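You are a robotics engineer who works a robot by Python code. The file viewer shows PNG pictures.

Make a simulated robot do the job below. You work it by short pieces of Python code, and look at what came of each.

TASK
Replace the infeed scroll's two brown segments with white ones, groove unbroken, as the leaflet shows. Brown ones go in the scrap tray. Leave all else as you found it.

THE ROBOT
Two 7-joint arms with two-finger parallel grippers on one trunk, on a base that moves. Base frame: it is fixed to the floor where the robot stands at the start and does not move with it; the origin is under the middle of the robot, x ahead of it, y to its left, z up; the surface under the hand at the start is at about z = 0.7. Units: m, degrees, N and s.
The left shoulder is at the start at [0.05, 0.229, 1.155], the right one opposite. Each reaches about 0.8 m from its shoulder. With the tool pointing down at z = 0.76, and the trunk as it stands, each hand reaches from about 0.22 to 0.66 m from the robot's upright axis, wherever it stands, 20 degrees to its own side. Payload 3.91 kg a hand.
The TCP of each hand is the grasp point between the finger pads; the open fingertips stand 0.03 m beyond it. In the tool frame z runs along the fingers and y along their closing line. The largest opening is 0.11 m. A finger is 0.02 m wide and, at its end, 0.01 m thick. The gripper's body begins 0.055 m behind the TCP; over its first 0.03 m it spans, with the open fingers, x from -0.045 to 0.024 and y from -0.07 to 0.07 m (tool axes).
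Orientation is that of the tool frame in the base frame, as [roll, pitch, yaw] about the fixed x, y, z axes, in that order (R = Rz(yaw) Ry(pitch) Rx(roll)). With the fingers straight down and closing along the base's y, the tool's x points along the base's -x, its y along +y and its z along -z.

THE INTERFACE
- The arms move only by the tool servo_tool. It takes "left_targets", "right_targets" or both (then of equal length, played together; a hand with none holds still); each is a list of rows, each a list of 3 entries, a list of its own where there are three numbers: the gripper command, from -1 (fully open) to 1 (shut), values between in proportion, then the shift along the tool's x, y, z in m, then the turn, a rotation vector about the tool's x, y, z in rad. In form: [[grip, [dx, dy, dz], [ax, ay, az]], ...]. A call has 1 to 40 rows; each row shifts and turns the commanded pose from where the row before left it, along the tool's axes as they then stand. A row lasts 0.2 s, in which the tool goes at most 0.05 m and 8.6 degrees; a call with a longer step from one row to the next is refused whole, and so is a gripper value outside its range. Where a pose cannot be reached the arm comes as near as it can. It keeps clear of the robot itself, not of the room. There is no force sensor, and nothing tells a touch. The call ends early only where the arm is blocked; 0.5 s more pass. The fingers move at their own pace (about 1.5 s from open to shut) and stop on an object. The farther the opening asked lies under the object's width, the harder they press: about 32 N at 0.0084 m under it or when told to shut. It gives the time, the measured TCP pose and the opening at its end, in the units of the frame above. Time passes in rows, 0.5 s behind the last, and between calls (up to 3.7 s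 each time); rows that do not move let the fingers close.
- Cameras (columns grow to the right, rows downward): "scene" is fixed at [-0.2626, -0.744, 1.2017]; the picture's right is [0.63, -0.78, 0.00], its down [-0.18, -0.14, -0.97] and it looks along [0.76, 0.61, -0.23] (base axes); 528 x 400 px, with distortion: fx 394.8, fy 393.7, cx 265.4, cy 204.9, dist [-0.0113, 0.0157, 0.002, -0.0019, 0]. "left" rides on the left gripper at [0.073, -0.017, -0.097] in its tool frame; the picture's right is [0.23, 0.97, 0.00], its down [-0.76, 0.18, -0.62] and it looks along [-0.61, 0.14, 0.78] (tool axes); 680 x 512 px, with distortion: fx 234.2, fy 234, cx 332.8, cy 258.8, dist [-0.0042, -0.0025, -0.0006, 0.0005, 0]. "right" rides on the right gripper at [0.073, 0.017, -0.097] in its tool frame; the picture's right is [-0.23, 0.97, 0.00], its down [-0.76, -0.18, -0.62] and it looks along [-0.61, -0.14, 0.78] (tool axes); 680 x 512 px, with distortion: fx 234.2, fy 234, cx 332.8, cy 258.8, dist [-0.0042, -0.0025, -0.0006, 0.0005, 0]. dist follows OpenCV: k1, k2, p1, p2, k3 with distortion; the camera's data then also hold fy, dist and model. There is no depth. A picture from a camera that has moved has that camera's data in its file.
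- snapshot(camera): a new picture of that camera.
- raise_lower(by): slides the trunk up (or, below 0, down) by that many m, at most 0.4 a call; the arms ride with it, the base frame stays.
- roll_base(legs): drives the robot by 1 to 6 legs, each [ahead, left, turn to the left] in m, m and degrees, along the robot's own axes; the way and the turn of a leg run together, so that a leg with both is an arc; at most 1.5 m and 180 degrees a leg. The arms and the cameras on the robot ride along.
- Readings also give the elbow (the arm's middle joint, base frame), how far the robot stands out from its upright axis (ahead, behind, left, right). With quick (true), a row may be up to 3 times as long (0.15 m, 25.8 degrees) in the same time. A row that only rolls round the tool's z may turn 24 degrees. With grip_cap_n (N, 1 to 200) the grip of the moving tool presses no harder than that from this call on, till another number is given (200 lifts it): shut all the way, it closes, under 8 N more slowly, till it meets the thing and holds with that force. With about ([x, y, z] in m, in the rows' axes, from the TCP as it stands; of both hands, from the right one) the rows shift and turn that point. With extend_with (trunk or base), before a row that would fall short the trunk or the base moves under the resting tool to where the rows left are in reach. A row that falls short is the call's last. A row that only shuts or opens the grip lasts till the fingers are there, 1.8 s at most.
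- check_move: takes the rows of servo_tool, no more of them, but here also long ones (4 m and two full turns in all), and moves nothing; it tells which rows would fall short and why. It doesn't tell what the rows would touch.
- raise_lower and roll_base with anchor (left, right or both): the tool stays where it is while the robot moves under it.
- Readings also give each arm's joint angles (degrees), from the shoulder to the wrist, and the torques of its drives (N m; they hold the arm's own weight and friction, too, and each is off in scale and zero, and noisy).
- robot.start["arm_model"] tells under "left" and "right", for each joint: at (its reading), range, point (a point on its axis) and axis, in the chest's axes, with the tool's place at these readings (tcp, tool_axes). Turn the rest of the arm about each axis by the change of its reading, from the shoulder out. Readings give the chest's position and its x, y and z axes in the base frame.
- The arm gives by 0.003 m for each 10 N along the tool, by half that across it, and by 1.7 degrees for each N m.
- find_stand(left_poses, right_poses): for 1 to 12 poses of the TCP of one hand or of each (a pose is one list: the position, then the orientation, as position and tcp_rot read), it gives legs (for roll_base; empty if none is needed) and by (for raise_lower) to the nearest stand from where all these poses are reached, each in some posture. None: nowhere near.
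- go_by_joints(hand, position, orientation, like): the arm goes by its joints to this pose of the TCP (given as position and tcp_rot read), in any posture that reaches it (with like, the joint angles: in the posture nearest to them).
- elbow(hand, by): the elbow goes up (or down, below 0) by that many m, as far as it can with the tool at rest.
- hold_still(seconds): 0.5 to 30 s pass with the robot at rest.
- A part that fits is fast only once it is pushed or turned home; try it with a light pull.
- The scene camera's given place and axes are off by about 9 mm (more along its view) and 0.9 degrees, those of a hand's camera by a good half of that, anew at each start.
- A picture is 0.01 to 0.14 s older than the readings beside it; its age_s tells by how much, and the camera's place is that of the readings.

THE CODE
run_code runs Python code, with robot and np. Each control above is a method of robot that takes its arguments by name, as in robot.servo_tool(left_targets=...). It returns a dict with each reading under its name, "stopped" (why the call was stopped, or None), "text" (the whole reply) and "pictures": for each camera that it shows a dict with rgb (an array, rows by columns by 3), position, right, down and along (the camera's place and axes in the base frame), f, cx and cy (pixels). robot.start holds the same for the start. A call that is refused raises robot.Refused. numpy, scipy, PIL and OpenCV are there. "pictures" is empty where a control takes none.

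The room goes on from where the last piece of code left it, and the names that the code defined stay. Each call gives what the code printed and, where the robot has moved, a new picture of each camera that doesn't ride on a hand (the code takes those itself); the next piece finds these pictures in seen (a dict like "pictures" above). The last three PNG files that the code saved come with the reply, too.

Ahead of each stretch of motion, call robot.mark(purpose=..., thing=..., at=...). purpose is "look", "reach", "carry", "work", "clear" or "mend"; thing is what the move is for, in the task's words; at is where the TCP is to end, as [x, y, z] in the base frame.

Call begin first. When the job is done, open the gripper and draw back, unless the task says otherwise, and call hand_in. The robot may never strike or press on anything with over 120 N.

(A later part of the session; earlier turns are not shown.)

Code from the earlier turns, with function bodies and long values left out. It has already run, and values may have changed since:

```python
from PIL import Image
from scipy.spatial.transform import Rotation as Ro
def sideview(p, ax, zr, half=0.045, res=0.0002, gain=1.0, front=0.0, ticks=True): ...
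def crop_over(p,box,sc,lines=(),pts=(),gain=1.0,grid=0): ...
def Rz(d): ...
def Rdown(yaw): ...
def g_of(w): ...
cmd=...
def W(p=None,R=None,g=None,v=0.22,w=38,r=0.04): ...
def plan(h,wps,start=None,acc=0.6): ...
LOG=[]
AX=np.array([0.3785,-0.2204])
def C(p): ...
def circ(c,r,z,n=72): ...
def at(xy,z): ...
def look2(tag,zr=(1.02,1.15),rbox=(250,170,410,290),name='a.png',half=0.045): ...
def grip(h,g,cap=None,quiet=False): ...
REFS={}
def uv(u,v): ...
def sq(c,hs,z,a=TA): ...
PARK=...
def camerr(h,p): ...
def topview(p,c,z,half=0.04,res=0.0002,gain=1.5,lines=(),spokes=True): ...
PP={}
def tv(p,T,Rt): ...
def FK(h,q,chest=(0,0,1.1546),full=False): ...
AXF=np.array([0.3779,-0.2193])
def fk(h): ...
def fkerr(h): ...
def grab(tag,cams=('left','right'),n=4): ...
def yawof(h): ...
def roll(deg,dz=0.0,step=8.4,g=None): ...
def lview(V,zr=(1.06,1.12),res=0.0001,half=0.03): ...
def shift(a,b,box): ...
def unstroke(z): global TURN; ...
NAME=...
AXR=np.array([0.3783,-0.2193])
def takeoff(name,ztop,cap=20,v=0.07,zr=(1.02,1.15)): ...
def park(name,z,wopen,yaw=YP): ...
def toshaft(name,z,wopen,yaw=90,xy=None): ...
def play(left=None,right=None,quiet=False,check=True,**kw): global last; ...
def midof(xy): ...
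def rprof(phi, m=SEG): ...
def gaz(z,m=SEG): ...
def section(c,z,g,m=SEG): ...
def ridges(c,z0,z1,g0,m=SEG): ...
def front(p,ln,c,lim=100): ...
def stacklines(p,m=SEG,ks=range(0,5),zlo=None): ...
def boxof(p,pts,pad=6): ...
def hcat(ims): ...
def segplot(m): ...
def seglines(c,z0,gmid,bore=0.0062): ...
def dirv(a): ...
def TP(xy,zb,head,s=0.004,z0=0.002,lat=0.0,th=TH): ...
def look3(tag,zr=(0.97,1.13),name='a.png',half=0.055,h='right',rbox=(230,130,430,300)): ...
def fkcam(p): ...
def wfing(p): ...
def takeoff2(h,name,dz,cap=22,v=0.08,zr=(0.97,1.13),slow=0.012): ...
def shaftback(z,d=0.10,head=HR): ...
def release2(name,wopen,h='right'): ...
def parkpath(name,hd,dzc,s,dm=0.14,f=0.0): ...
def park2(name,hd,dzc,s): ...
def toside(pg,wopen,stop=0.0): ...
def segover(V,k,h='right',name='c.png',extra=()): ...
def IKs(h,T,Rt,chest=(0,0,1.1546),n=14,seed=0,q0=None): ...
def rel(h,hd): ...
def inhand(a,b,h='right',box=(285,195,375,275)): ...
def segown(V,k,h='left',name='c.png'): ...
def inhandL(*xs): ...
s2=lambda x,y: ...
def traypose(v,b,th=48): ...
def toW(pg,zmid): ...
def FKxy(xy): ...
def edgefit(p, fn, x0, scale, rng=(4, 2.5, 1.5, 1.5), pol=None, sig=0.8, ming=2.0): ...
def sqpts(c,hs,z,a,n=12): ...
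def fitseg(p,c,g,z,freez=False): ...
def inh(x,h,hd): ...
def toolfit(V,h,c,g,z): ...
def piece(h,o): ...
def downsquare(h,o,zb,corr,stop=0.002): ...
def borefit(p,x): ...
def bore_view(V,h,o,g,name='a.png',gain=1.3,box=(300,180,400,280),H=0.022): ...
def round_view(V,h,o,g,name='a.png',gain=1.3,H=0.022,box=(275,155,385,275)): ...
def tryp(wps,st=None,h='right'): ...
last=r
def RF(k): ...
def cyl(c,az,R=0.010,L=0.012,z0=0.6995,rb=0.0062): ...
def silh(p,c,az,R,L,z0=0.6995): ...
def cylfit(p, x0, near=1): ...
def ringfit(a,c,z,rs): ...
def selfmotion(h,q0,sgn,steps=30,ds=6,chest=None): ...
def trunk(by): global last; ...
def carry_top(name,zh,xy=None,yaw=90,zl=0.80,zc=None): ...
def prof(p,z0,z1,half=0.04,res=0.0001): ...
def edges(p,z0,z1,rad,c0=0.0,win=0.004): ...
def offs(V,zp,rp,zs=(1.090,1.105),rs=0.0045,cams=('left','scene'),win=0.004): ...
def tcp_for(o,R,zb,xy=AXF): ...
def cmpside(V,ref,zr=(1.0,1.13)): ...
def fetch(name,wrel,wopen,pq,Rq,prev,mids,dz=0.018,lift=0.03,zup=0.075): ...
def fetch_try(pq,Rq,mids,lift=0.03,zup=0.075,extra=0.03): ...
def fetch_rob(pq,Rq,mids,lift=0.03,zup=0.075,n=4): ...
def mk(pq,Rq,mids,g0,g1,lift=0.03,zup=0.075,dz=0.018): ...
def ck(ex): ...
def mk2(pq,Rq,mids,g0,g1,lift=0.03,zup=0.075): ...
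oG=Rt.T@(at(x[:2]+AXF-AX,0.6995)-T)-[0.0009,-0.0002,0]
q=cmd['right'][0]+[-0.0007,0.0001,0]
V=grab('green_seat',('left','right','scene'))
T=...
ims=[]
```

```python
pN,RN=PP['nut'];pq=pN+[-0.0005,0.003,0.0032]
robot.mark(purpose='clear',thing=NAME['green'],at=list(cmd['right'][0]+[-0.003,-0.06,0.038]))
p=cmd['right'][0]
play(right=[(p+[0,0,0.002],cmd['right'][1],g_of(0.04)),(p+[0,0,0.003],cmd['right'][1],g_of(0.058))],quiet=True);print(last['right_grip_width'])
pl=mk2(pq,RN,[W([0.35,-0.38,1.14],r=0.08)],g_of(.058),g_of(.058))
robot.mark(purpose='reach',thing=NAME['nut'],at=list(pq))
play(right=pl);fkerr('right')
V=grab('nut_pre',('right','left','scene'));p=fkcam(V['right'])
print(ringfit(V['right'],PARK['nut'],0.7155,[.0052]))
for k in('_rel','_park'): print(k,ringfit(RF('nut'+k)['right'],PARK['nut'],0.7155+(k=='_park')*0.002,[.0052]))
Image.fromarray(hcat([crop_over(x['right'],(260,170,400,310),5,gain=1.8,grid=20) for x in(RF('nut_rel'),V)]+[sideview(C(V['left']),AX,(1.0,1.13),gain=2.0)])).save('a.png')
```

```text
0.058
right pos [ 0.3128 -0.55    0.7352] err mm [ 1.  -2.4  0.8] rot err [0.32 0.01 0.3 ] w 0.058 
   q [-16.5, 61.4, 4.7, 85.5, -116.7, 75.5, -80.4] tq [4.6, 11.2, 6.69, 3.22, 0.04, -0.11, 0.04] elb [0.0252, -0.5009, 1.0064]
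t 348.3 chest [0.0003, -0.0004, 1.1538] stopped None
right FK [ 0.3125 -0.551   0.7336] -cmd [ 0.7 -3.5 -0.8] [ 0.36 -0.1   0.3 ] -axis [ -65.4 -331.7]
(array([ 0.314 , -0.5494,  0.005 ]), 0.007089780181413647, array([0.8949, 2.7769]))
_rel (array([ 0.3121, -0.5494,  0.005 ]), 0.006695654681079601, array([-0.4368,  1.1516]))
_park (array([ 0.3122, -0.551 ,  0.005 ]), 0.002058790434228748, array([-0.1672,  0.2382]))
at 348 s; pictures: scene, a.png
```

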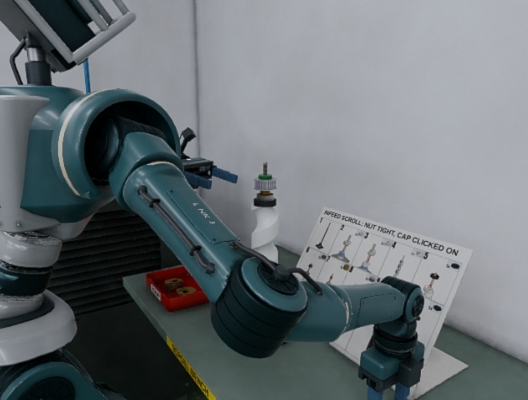

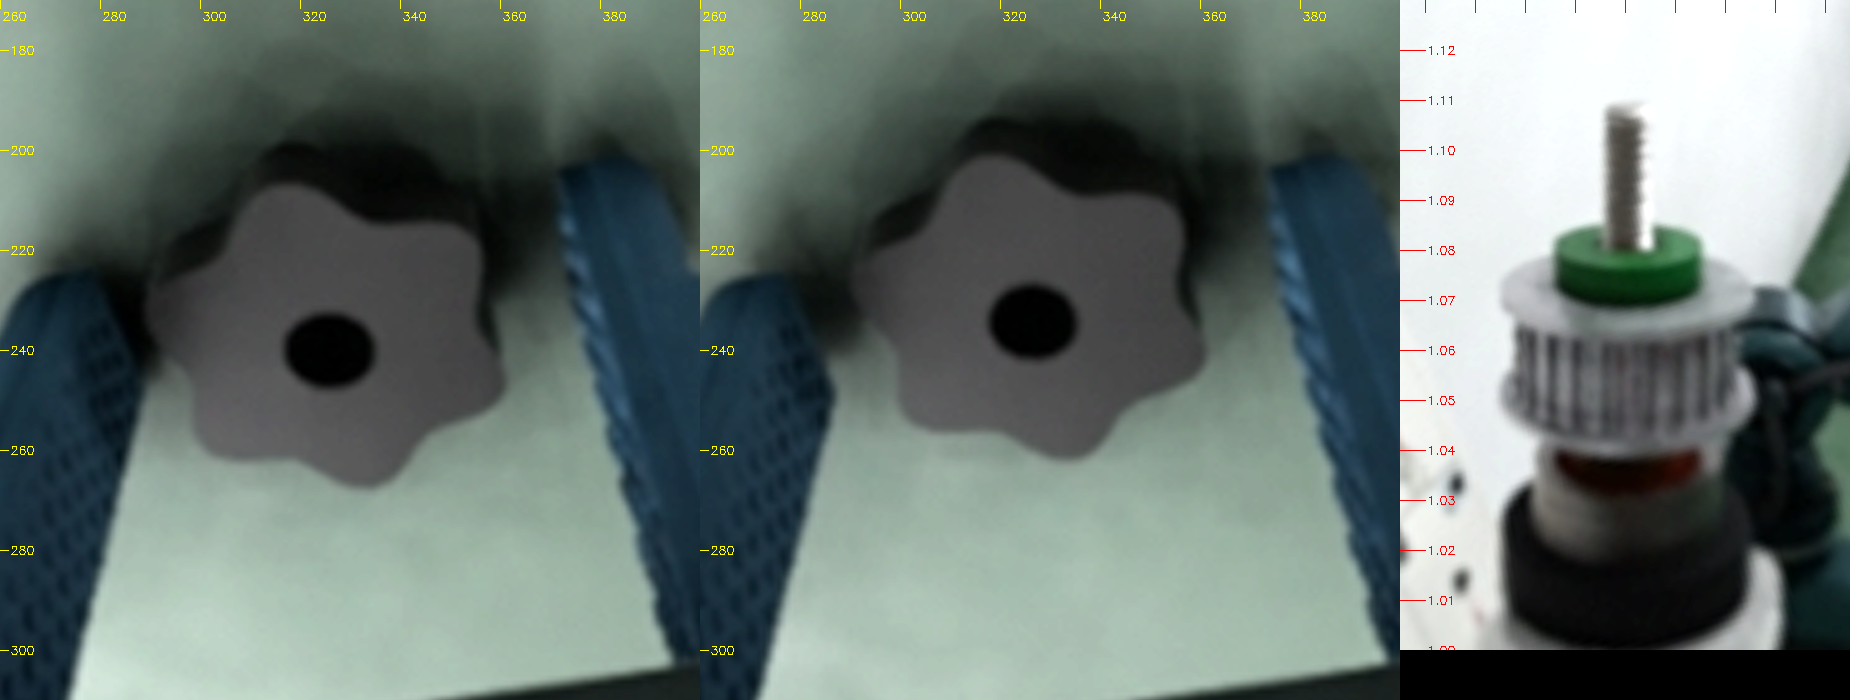

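```python
q=cmd['right'][0]+[0.0009,0.0022,-0.0022]
play(right=[(q,RN,g_of(0.052)),(q,RN,g_of(0.048))],quiet=True);fkerr('right')
V=grab('nut_pre2',('right',));print(ringfit(V['right'],PARK['nut']+[0.001,0],0.7155,[.0052]))
grip('right',1.0,cap=200);fkerr('right')
V=grab('nut_grip',('right',));REFS['nut_grip']=V
x,e,off=ringfit(V['right'],PARK['nut']+[0.001,0],0.7155,[.0052]);print(x,e,off)
T,Rt=V['right']['fk'];oN=Rt.T@(at(x[:2]+AXF-AX,0.6995)-T);print(oN)
Image.fromarray(hcat([crop_over(x['right'],(260,170,400,310),5,gain=1.8,grid=20) for x in(RF('nut_park'),V)])).save('a.png')
```

```text
right FK [ 0.3132 -0.5487  0.731 ] -cmd [ 0.5 -3.3 -1.2] [ 0.25 -0.03 -0.03] -axis [ -64.7 -329.4]
(array([ 0.3135, -0.5494,  0.005 ]), 0.0035209216199403068, array([-0.2075,  0.3436]))
right pos [ 0.3125 -0.5485  0.7314] err mm [-0.2 -3.1 -0.8] rot err [ 0.29 -0.08  0.1 ] w 0.0398 
   q [-16.0, 61.1, 4.0, 85.6, -117.2, 75.4, -79.7] tq [4.95, 11.28, 6.27, 2.95, 0.09, -0.03, 0.03] elb [0.0294, -0.4982, 1.0072]
t 349.8 chest [0.0003, -0.0003, 1.1538] stopped None
right FK [ 0.3135 -0.5482  0.7312] -cmd [ 0.8 -2.8 -1. ] [ 0.27 -0.08  0.05] -axis [ -64.4 -328.9]
[ 0.3141 -0.5492  0.005 ] 0.006731480673262727 [0.0269 0.1009]
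[-0.     -0.      0.0317]
at 350 s; pictures: scene, a.png
```

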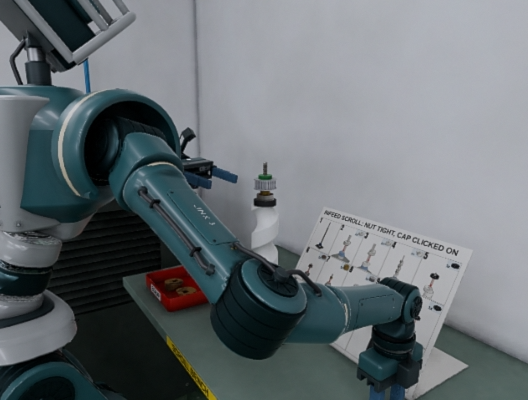

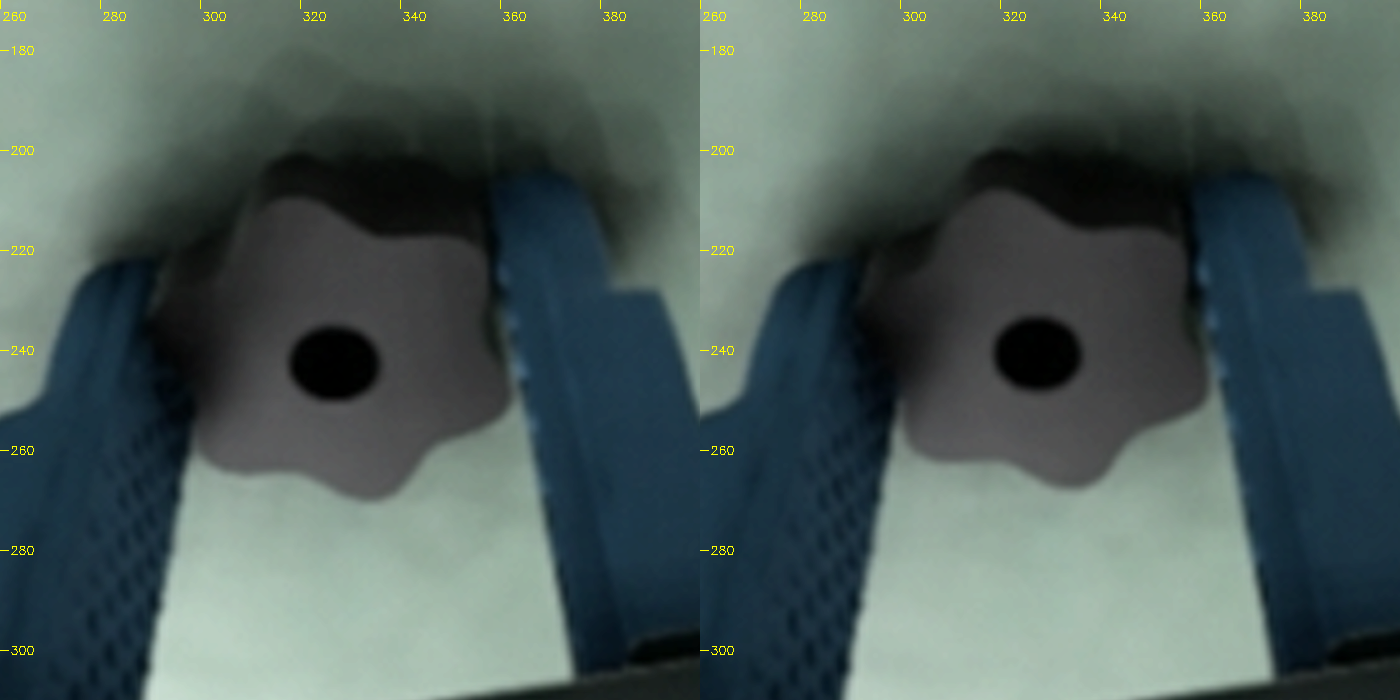

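```python
oN=np.array([-0.0003,0,0.0317]);Y0=208.0
robot.mark(purpose='carry',thing=NAME['nut'],at=[*AXR,1.119])
p=cmd['right'][0];xy=AXR+[-0.0002,0.002]
play(right=plan('right',[W(at(p,0.79),v=0.15,r=0.04),W(at(midof(p[:2]),1.163),Rdown(175),r=0.08,w=42),W(at(xy,1.163),Rdown(Y0),v=0.18,r=0.012,w=42),W(at(xy,1.150),v=0.05)]));fkerr('right');c=piece('right',oN)
V=look3('nut_hover',(1.06,1.17),rbox=(280,180,380,280))
```

```text
right pos [ 0.3787 -0.2218  1.1473] err mm [ 0.6 -4.5 -2.7] rot err [ 0.05 -0.09 -0.2 ] w 0.0398 
   q [-32.1, 132.6, 53.9, 111.6, -52.9, 87.9, -156.5] tq [9.33, 3.44, 5.54, -3.21, 0.05, 0.01, 0.02] elb [0.1762, -0.4431, 1.3351]
t 354.4 chest [0.0003, -0.0004, 1.1543] stopped None
right FK [ 0.3788 -0.2221  1.1478] -cmd [ 0.7 -4.8 -2.2] [ 0.11 -0.13 -0.25] -axis [ 0.9 -2.8]
piece off axis [ 1.3 -2.6] bottom 1.1161 rot err [ 0.11 -0.13 -0.25] cmd z-FK z 2.2
at 354 s; pictures: scene, a.png
```

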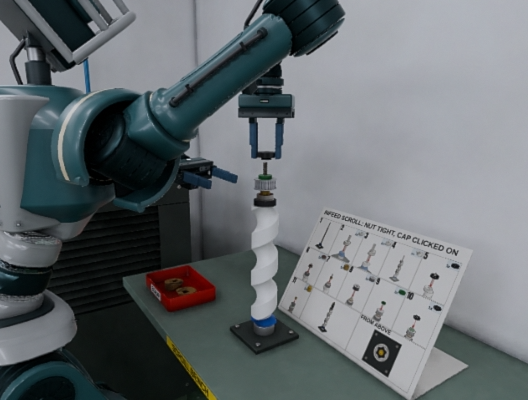

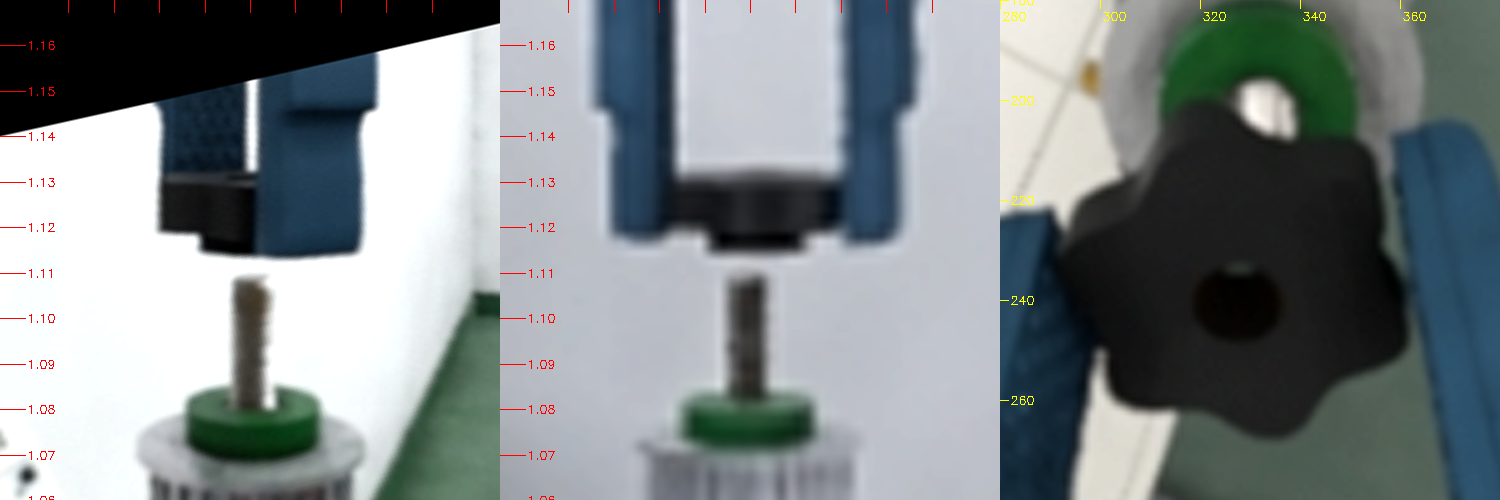

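```python
q=cmd['right'][0]+[-0.0005,0.0023,-0.0028]
play(right=plan('right',[W(q,v=0.012)]),quiet=True);fkerr('right');c=piece('right',oN)
V=grab('nut_hover2',('left','scene','right'),n=8)
Image.fromarray(hcat([sideview(C(V[k]),AX,(1.075,1.135),gain=g,half=0.03,res=0.0001) for k,g in(('left',1.8),('scene',1.3))])).save('a.png')
ps=C(V['scene']);print(edges(ps,1.09,1.105,0.0045,win=0.003),edges(ps,1.1128,1.1148,0.011,win=0.004))
ps=C(V['left']);print(edges(ps,1.09,1.105,0.0045,win=0.003))
```

```text
right FK [ 0.3777 -0.2195  1.1446] -cmd [ 0.1 -4.5 -2.6] [-0.02  0.03 -0.24] -axis [-0.2 -0.2]
piece off axis [ 0.  -0.1] bottom 1.1129 rot err [-0.02  0.03 -0.24] cmd z-FK z 2.6
(np.float64(-0.0008999999999988809), np.float64(0.008200000000000235), array([ 0.6378, -0.7702])) (np.float64(-0.0005499999999988708), np.float64(0.021500000000000616), array([ 0.6378, -0.7702]))
(np.float64(-0.0003499999999988651), np.float64(0.007100000000000203), array([-0.9999, -0.0105]))
at 355 s; pictures: scene, a.png
```

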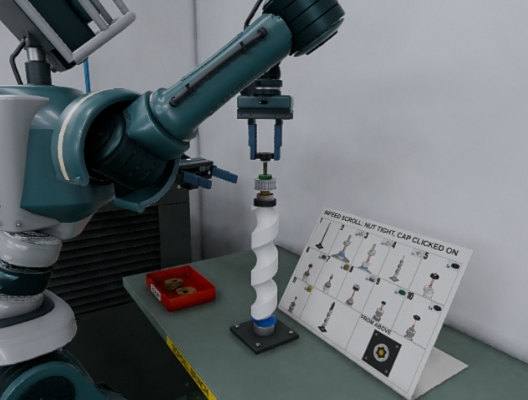

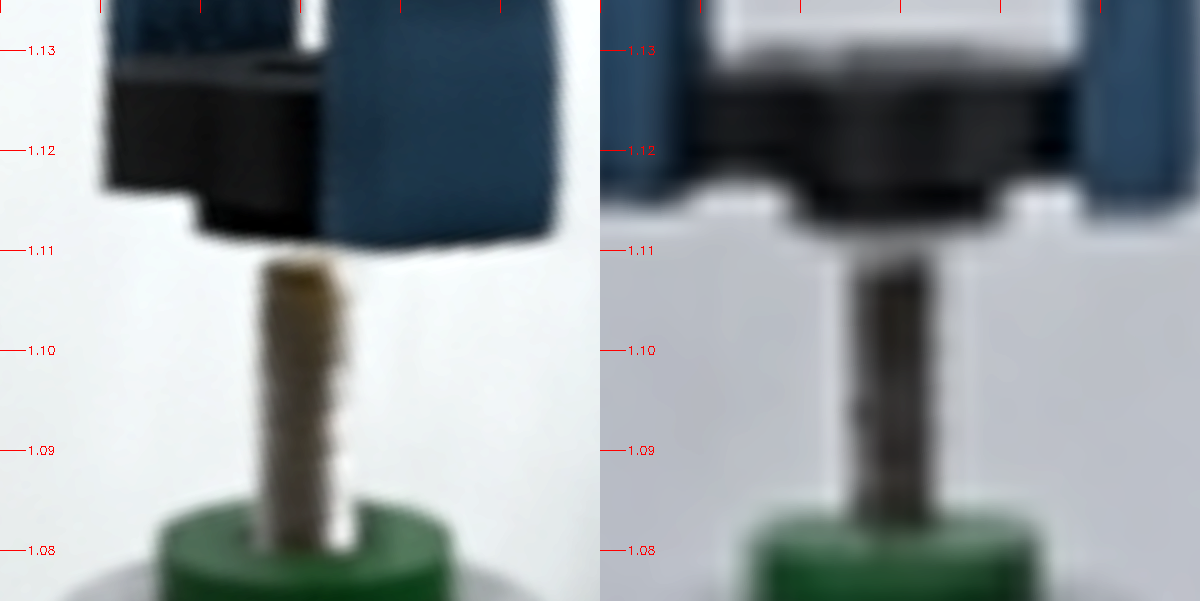

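```python
def st(): 
    T,Rt=fk('right');R=cmd['right'][1]
    print('yaw %.1f'%np.degrees(np.arctan2(R[1,0],R[0,0])),'FKz %.4f'%T[2],'dz %.1f'%((T[2]-cmd['right'][0][2])*1e3),'xy',((T[:2]-AXF)*1e3).round(1),'rot',np.round(np.degrees(Ro.from_matrix(Rt@R.T).as_rotvec()),2),'w',last['right_grip_width'],'q7',last['right_joint angles'][6],last['right_joint torques']);return T
q=cmd['right'][0]
play(right=plan('right',[W(q+[0,0,-0.008],v=0.012)]),quiet=True);T=st()
if T[2]-cmd['right'][0][2]<-0.0005:
    play(right=plan('right',[W(cmd['right'][0]+[0,0,-0.013],v=0.022)]),quiet=True);T=st()
V=look3('nut_stud',(1.06,1.17),rbox=(280,190,380,290))
```

```text
yaw -152.0 FKz 1.1374 dz -1.8 xy [ 0.5 -0.1] rot [-0.09  0.07 -0.21] w 0.0398 q7 -155.2 [9.22, 3.38, 5.85, -3.45, -0.06, -0.28, 0.05]
yaw -152.0 FKz 1.1237 dz -2.5 xy [-0.4  0.6] rot [-0.22  0.08 -0.22] w 0.0398 q7 -154.4 [9.39, 4.46, 6.32, -2.79, 0.37, -0.56, 0.05]
at 357 s; pictures: scene, a.png
```

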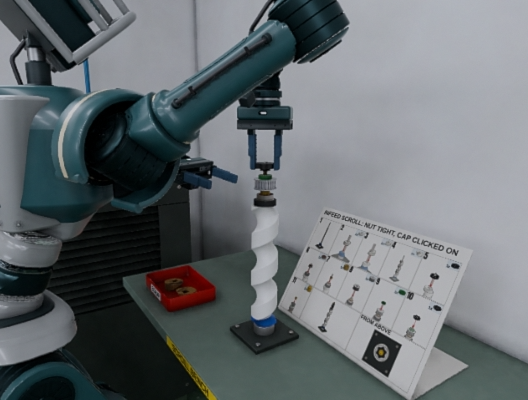

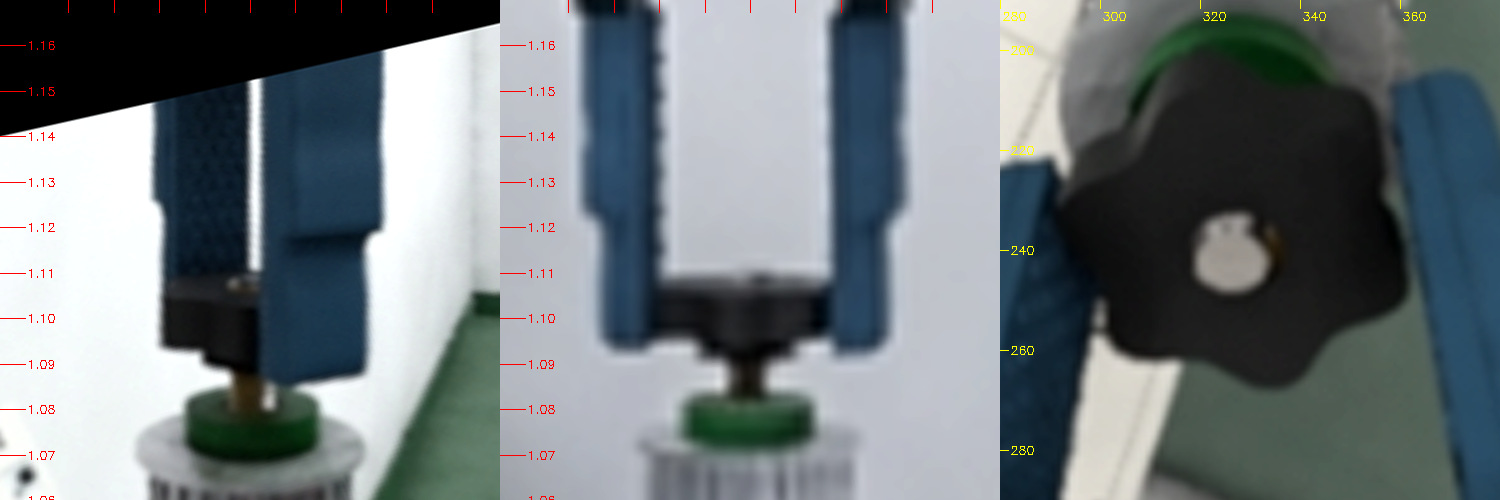

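```python
q=cmd['right'][0]+[0.0004,-0.0009,0];q[2]=1.1185
play(right=plan('right',[W(q,v=0.012)]),quiet=True);T=st()
V=look3('nut_start',(1.06,1.13),rbox=(280,190,380,290))
```

```text
yaw -152.0 FKz 1.1209 dz 2.4 xy [-0.6 -0.5] rot [-0.23 -0.08 -0.29] w 0.0398 q7 -154.3 [6.49, 4.82, 4.32, 0.55, 1.04, -0.71, 0.12]
at 358 s; pictures: scene, a.png
```

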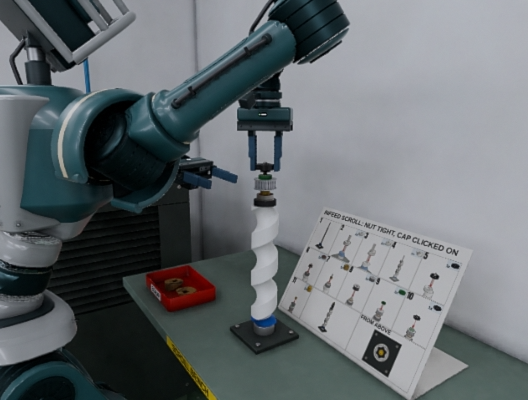

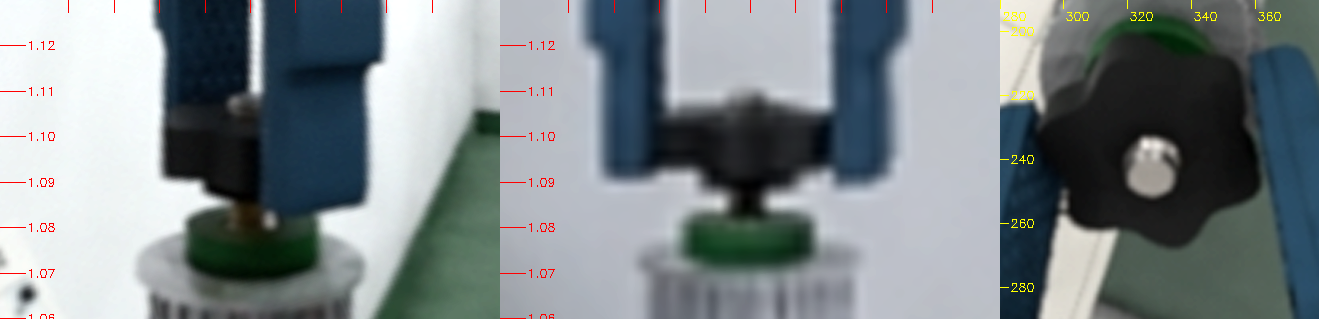

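```python
NXY=np.array([0.3783,-0.2166]);TIN=0
robot.mark(purpose='work',thing=NAME['nut'],at=[*NXY,1.113])
def turn_in(deg,z0,z1,step=20):
    global TIN
    p,R,g=cmd['right'];n=int(np.ceil(deg/step))
    # pure rolls, with the sinking in a few small rows of its own
    rows=[];a=at(NXY,z0)
    if np.linalg.norm(a-p)>1e-5: rows.append((a,Rz(-6)@R,1.0));R0=Rz(-6)@R;d=deg-6
    else: R0=R;d=deg
    rows+=[(a,Rz(-d*(i+1)/n)@R0,1.0) for i in range(n)]
    play(right=rows,quiet=True);TIN+=deg;print('in',TIN,end=' ');return st()
turn_in(300,1.1198,None)
V=look3('nut_1',(1.06,1.13),rbox=(280,190,380,290))
```

```text
in 300 yaw -92.0 FKz 1.1200 dz 0.2 xy [ 0.4 -1.1] rot [-0.05 -0.19 -0.01] w 0.0398 q7 140.4 [8.08, 3.88, 4.67, -1.78, 0.36, -0.35, 0.1]
at 362 s; pictures: scene, a.png
```

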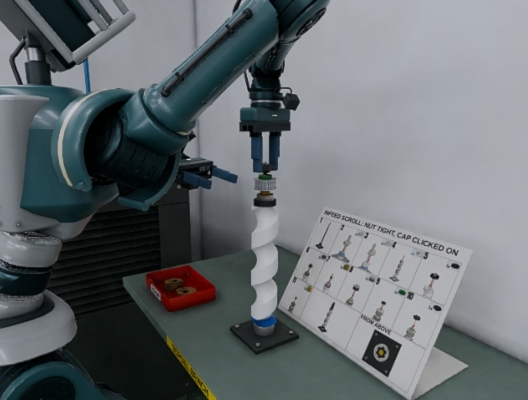

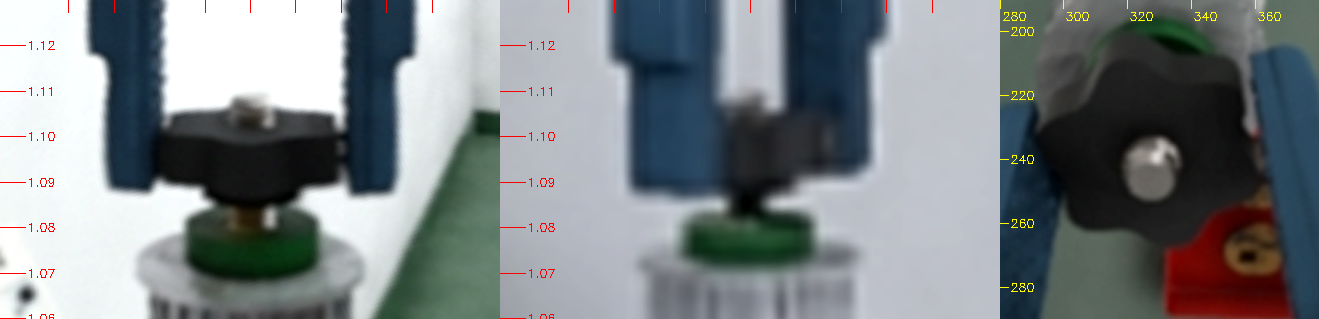

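```python
NV=[V]
def rewind(z,back=300):
    p,R,g=cmd['right'];p2=at(NXY,z)
    play(right=[(p2,R,g_of(0.047)),(p2,R,g_of(0.054))],quiet=True)
    if last['right_grip_width']<0.052: grip('right',g_of(0.054),quiet=True)
    play(right=roll(back,step=23,g=g_of(0.054)),quiet=True)
    grip('right',1.0,quiet=True);print('regrip',end=' ');st()
rewind(1.1205)
turn_in(300,1.1185,None)
V=grab('nut_2',('left','right','scene'));NV.append(V)
def nutcmp(Vs): Image.fromarray(hcat([sideview(C(v['left']),AX,(1.065,1.115),gain=2.2,half=0.028,res=0.00012) for v in Vs])).save('a.png')
nutcmp(NV+[RF('nut_on')])
```

```text
regrip yaw -152.0 FKz 1.1190 dz -1.5 xy [-0.4 -0.1] rot [0.23 0.11 0.13] w 0.0398 q7 -150.3 [9.94, 3.41, 6.15, -2.47, 0.11, -0.05, 0.03]
in 600 yaw -92.0 FKz 1.1177 dz -0.8 xy [-0.4 -0.2] rot [-0.07 -0.09 -0.14] w 0.0398 q7 139.7 [8.46, 3.41, 4.44, -2.55, 0.13, 0.0, 0.15]
at 370 s; pictures: scene, a.png
```

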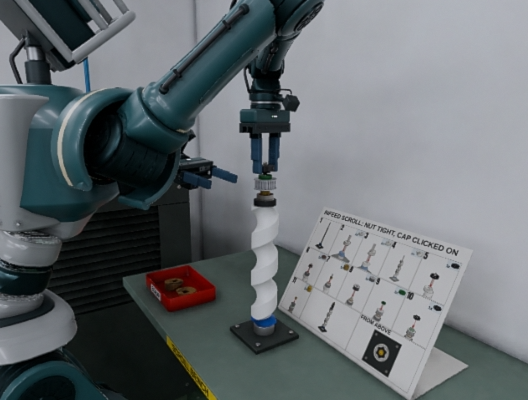

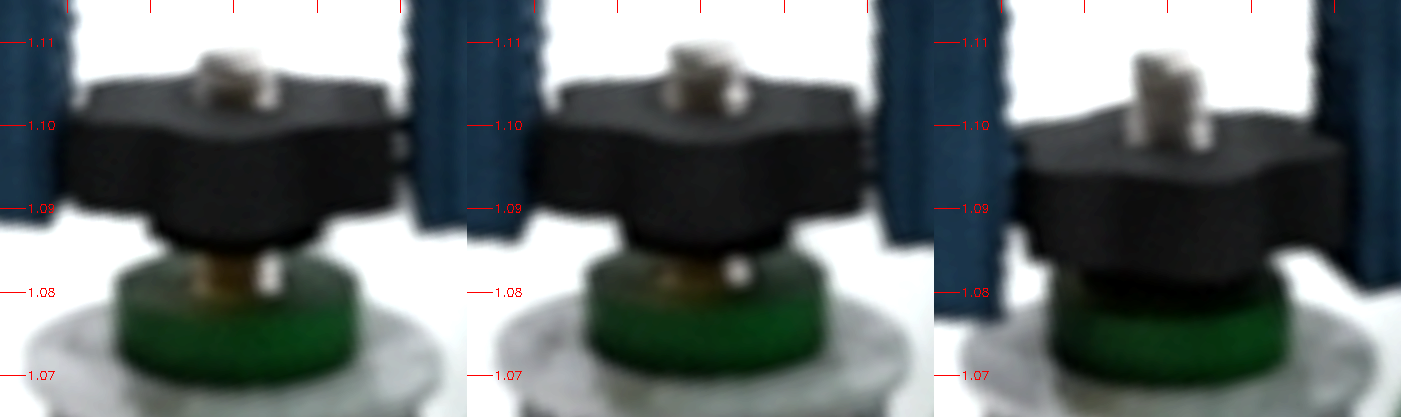

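```python
rewind(1.1193);turn_in(300,1.1172,None)
V=grab('nut_3',('left','right','scene'));NV.append(V)
if abs(last['right_joint torques'][6])<0.3:
    rewind(1.1180);turn_in(300,1.1160,None)
    V=grab('nut_4',('left','right','scene'));NV.append(V)
nutcmp(NV[-3:]+[RF('nut_on')])
```

```text
regrip yaw -152.0 FKz 1.1184 dz -0.9 xy [-0.1  0.5] rot [0.14 0.07 0.16] w 0.0402 q7 -149.8 [10.48, 3.83, 6.03, -1.95, -0.26, 0.0, 0.05]
in 900 yaw -92.0 FKz 1.1186 dz 1.4 xy [0.1 1.1] rot [-0.02 -0.14 -0.03] w 0.0396 q7 139.7 [8.58, 3.93, 4.48, -2.31, 0.69, 0.32, 0.11]
regrip yaw -152.0 FKz 1.1167 dz -1.3 xy [-0.5  0.5] rot [ 0.09 -0.04  0.34] w 0.0397 q7 -149.7 [10.13, 3.37, 6.11, -2.39, 0.01, 0.01, 0.08]
in 1200 yaw -92.0 FKz 1.1161 dz 0.1 xy [0.6 0.6] rot [ 0.04  0.02 -0.07] w 0.0397 q7 140.5 [9.57, 3.28, 5.15, -3.31, 0.14, -0.16, 0.12]
at 388 s; pictures: scene, a.png
```

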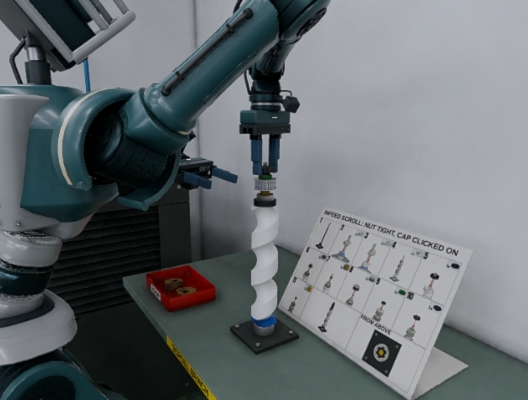

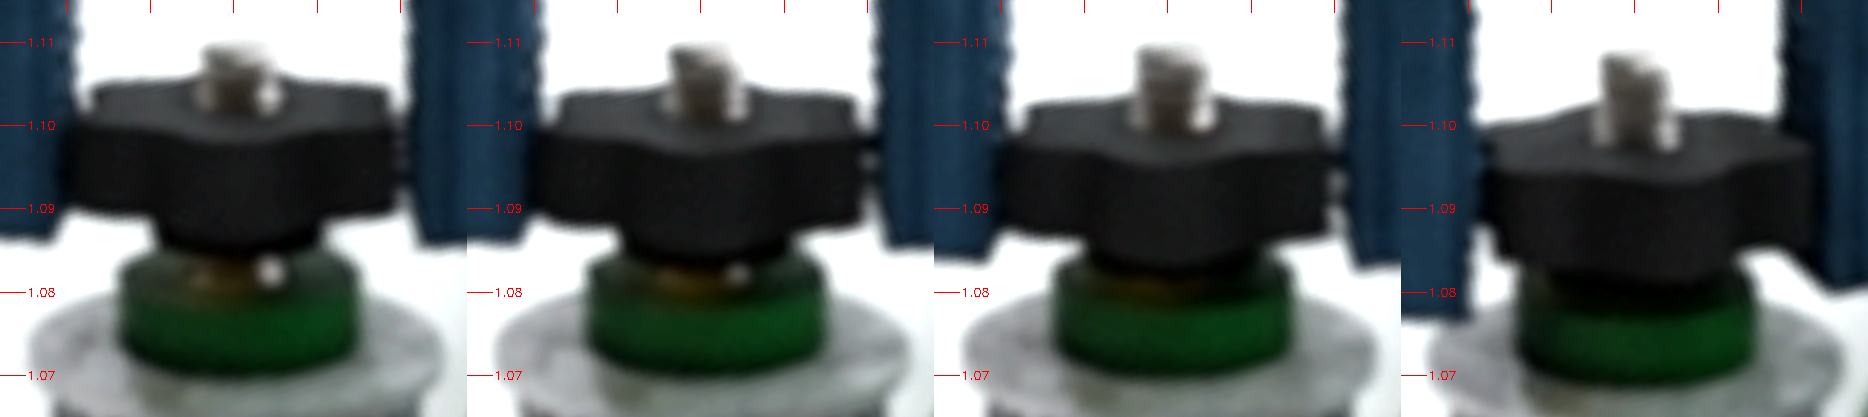

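```python
rewind(1.1166);turn_in(200,1.1150,None)
if abs(last['right_joint torques'][6])<0.3: turn_in(50,1.1150,None,step=13)
if abs(last['right_joint torques'][6])<0.3: turn_in(50,1.1150,None,step=13)
V=grab('nut_5',('left','right','scene'));NV.append(V)
nutcmp(NV[-2:]+[RF('nut_on')])
```

```text
regrip yaw -152.0 FKz 1.1154 dz -1.2 xy [ 0.4 -0.4] rot [0.33 0.12 0.15] w 0.0397 q7 -150.4 [10.01, 3.27, 6.18, -2.57, 0.1, -0.03, 0.05]
in 1400 yaw 8.0 FKz 1.1142 dz -0.8 xy [-0.5  1.2] rot [-0.14 -0.15  0.14] w 0.0397 q7 40.6 [8.91, 4.14, 5.62, -4.53, 0.0, -0.56, 0.12]
in 1450 yaw -42.0 FKz 1.1150 dz 0.0 xy [ 0.6 -0.4] rot [ 0.09 -0.31  0.39] w 0.0394 q7 91.0 [9.57, 3.14, 4.97, -2.54, 0.34, 0.45, 0.25]
STOPPED None
left pos [ 0.3636 -0.0769  1.0596] err mm [-1.4 -1.9 -0.4] rot err [ 0.12 -0.22  0.18] w 0.082 
   q [88.3, 38.1, -100.9, 123.2, 33.8, -1.3, -131.6] tq [14.23, 0.1, 5.56, 1.37, 0.06, 0.62, 0.05] elb [0.3057, 0.4056, 1.1475]
right pos [ 0.378  -0.228   1.1151] err mm [ -0.3 -11.4   0.1] rot err [-0.6   0.21  1.4 ] w 0.0397 
   q [-27.0, 136.7, 41.3, 115.0, -51.4, 78.1, 138.6] tq [8.7, 5.35, 8.56, -2.06, 2.54, -2.69, 0.92] elb [0.1702, -0.432, 1.356]
t 397.7 chest [-0.0013, -0.002, 1.1562] stopped None
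Traceback (most recent call last):
  File "code162", line 3, in <module>
    if abs(last['right_joint torques'][6])<0.3: turn_in(50,1.1150,None,step=13)
                                                ~~~~~~~^^^^^^^^^^^^^^^^^^^^^^^^
  File "code159", line 11, in turn_in
    play(right=rows,quiet=True);TIN+=deg;print('in',TIN,end=' ');return st()
    ~~~~^^^^^^^^^^^^^^^^^^^^^^^
  File "code38", line 18, in play
    if r['stopped'] or far or 'out of reach' in r['text']: print('STOPPED',r['stopped']);show(r);raise RuntimeError('stopped')
                                                                                                 ^^^^^^^^^^^^^^^^^^^^^^^^^^^^^
RuntimeError: stopped
at 398 s; pictures: scene
```

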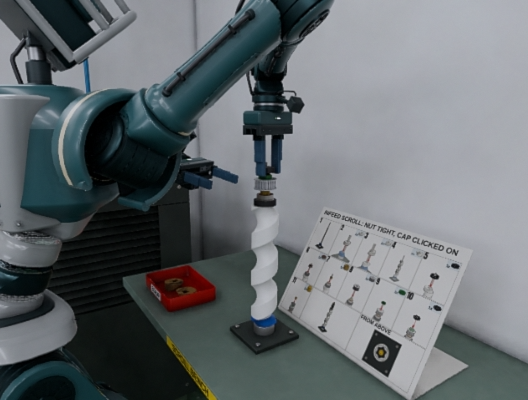

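```python
st()
V=grab('nut_5',('left','right','scene'));NV.append(V)
Image.fromarray(hcat([crop_over(x['right'],(260,170,400,310),5,gain=1.8,grid=20) for x in(V,RF('nut_on'))])).save('b.png')
nutcmp(NV[-2:]+[RF('nut_on')])
p=fkcam(V['right']);p0=fkcam(RF('nut_on')['right'])
Image.fromarray(hcat([topview(p,AX,1.097,half=0.04,res=0.00015,gain=2.2),topview(p0,AX,1.097,half=0.04,res=0.00015,gain=2.2)])).save('c.png')
```

```text
yaw -92.0 FKz 1.1155 dz 0.5 xy [-0.6 -8. ] rot [-0.75  0.18  1.47] w 0.0397 q7 138.6 [8.7, 5.35, 8.56, -2.06, 2.54, -2.69, 0.92]
at 398 s; pictures: b.png, a.png, c.png
```

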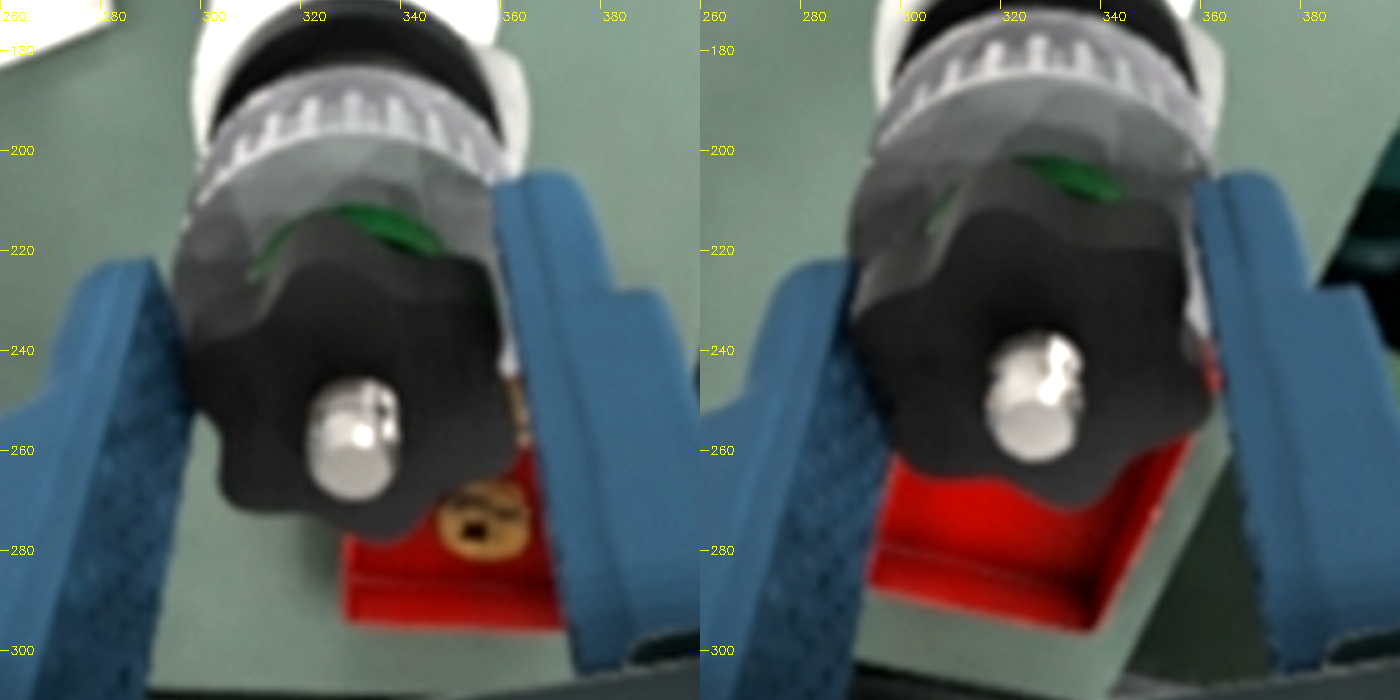

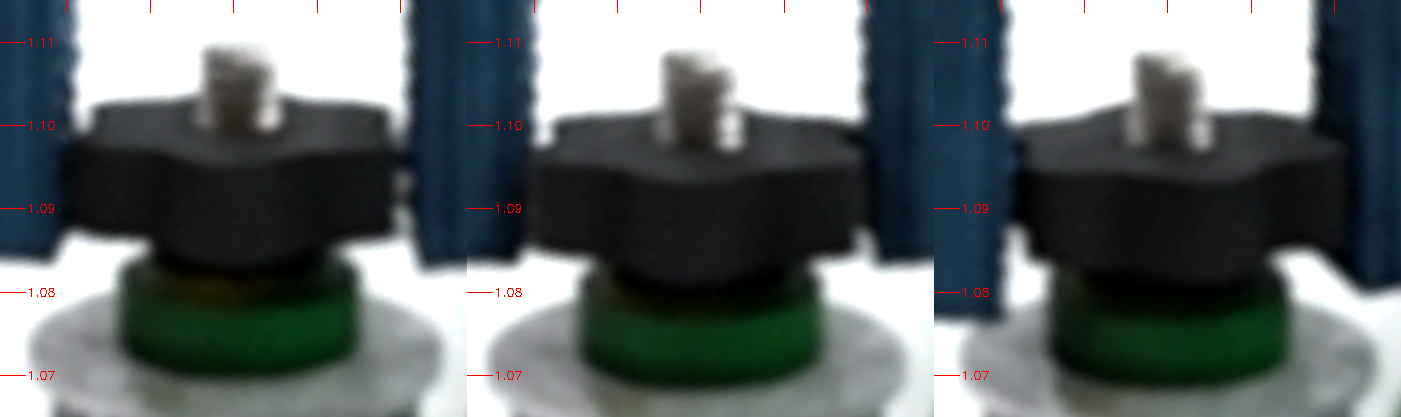

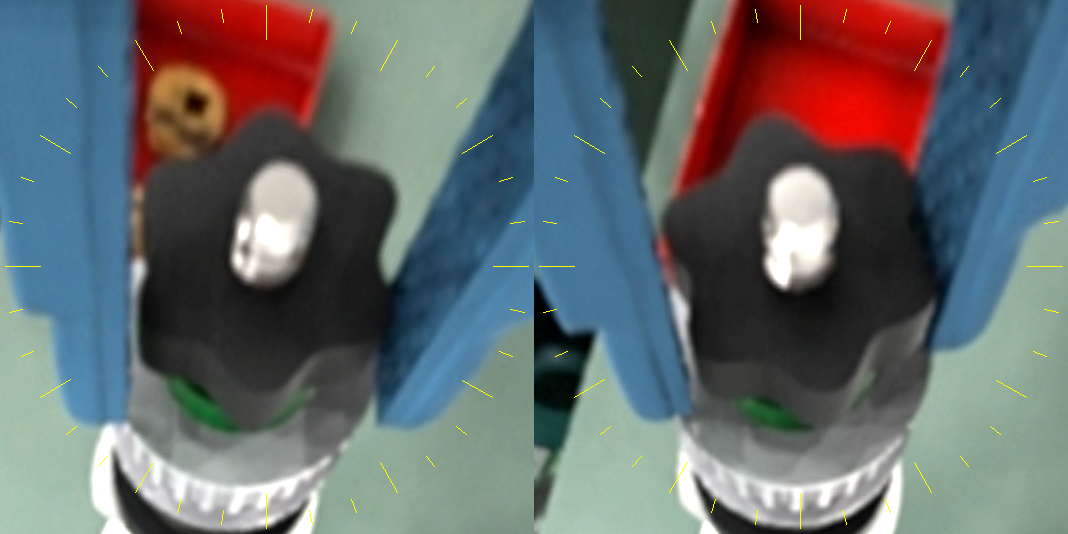

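```python
TIN=1500
p,R,g=cmd['right']
play(right=[(p,R,g_of(0.054))],quiet=True);st()
V=grab('nut_5rel',('left','right','scene'));NV.append(V)
def lobes(a,z=1.097):
    p=fkcam(a)
    def fn(y):
        t=np.radians(np.arange(0,360,3.));r=y[3]+y[4]*np.cos(6*(t-np.radians(y[2])));P=np.c_[y[0]+r*np.cos(t),y[1]+r*np.sin(t),np.full(len(t),z)]
        e=p['position'][:2]-y[:2];m=np.cos(t-np.arctan2(e[1],e[0]))<0.1;k=np.argmax(m&~np.roll(m,1));idx=(k+np.arange(m.sum()))%len(t);return [P[idx]]
    best=None
    for a0 in(0,15,30,45):
        x,e,n=edgefit(p,fn,[*AX,a0,0.0200,0.0022],np.array([.001,.001,2,.001,.001]),rng=(5,3,2,1.5))
        if x[4]>0.001 and (best is None or e<best[1]): best=(x,e,n)
    return best[0],best[1],p,fn(best[0])
ims=[]
for v in (NV[-3],NV[-2],V,RF('nut_on')):
    x,e,p,l=lobes(v['right']);print(x.round(4),round(x[2]%60,1),round(e,2));ims.append(topview(p,AX,1.097,half=0.035,res=0.00015,gain=2.2,lines=l))
Image.fromarray(hcat(ims)).save('c.png')
nutcmp(NV[-2:]+[RF('nut_on')])
```

```text
yaw -92.0 FKz 1.1134 dz -1.6 xy [ 1.8 -1. ] rot [ 0.02  0.17 -0.16] w 0.0542 q7 140.4 [9.82, 3.39, 5.25, -3.57, 0.14, -0.12, 0.09]
Traceback (most recent call last):
  File "code164", line 17, in <module>
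    x,e,p,l=lobes(v['right']);print(x.round(4),round(x[2]%60,1),round(e,2));ims.append(topview(p,AX,1.097,half=0.035,res=0.00015,gain=2.2,lines=l))
            ~~~~~^^^^^^^^^^^^
  File "code164", line 12, in lobes
    x,e,n=edgefit(p,fn,[*AX,a0,0.0200,0.0022],np.array([.001,.001,2,.001,.001]),rng=(5,3,2,1.5))
          ~~~~~~~^^^^^^^^^^^^^^^^^^^^^^^^^^^^^^^^^^^^^^^^^^^^^^^^^^^^^^^^^^^^^^^^^^^^^^^^^^^^^^^
  File "code69", line 15, in edgefit
    s=least_squares(lambda d:(((np.vstack(pts(x+d*scale))-tg)*N).sum(1))*w,np.zeros(len(x)),loss='cauchy',f_scale=0.35);x=x+s.x*scale
  File "code69", line 15, in <lambda>
    s=least_squares(lambda d:(((np.vstack(pts(x+d*scale))-tg)*N).sum(1))*w,np.zeros(len(x)),loss='cauchy',f_scale=0.35);x=x+s.x*scale
                                ~~~~~~~~~~~~~~~~~~~~~~~~~^~~
ValueError: operands could not be broadcast together with shapes (63,2) (64,2)
at 398 s; pictures: scene
```

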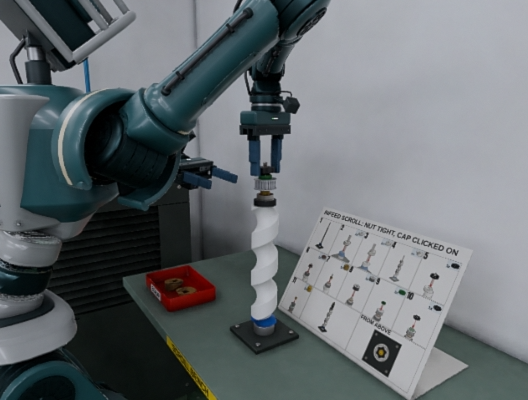

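```python
def lobes(a,z=1.097):
    p=fkcam(a);e=p['position'][:2]-AX;t=np.arctan2(e[1],e[0])+np.radians(np.arange(75,286,3.))
    def fn(y):
        r=y[3]+y[4]*np.cos(6*(t-np.radians(y[2])));return [np.c_[y[0]+r*np.cos(t),y[1]+r*np.sin(t),np.full(len(t),z)]]
    best=None
    for a0 in(0,15,30,45):
        x,e,n=edgefit(p,fn,[*AX,a0,0.0200,0.0022],np.array([.001,.001,2,.001,.001]),rng=(5,3,2,1.5))
        if x[4]>0.001 and (best is None or e/n<best[1]/best[2]): best=(x,e,n)
    return best[0],best[1],p,fn(best[0])
ims=[]
for v,z in ((NV[-3],1.0985),(NV[-2],1.097),(V,1.097),(RF('nut_on'),1.097)):
    x,e,p,l=lobes(v['right'],z);print(x.round(4),round(x[2]%60,1),round(e,2));ims.append(topview(p,AX,z,half=0.035,res=0.00015,gain=2.2,lines=l))
Image.fromarray(hcat(ims)).save('c.png')
nutcmp(NV[-2:]+[RF('nut_on')])
```

```text
[ 0.3796 -0.2184 27.9638  0.019   0.0021] 28.0 0.08
[ 0.3784 -0.2182 28.1388  0.0193  0.0022] 28.1 0.11
[ 0.3804 -0.2199 27.2162  0.0189  0.0021] 27.2 0.1
[ 0.3785 -0.2199 43.7866  0.0206  0.002 ] 43.8 0.28
at 398 s; pictures: c.png, a.png
```

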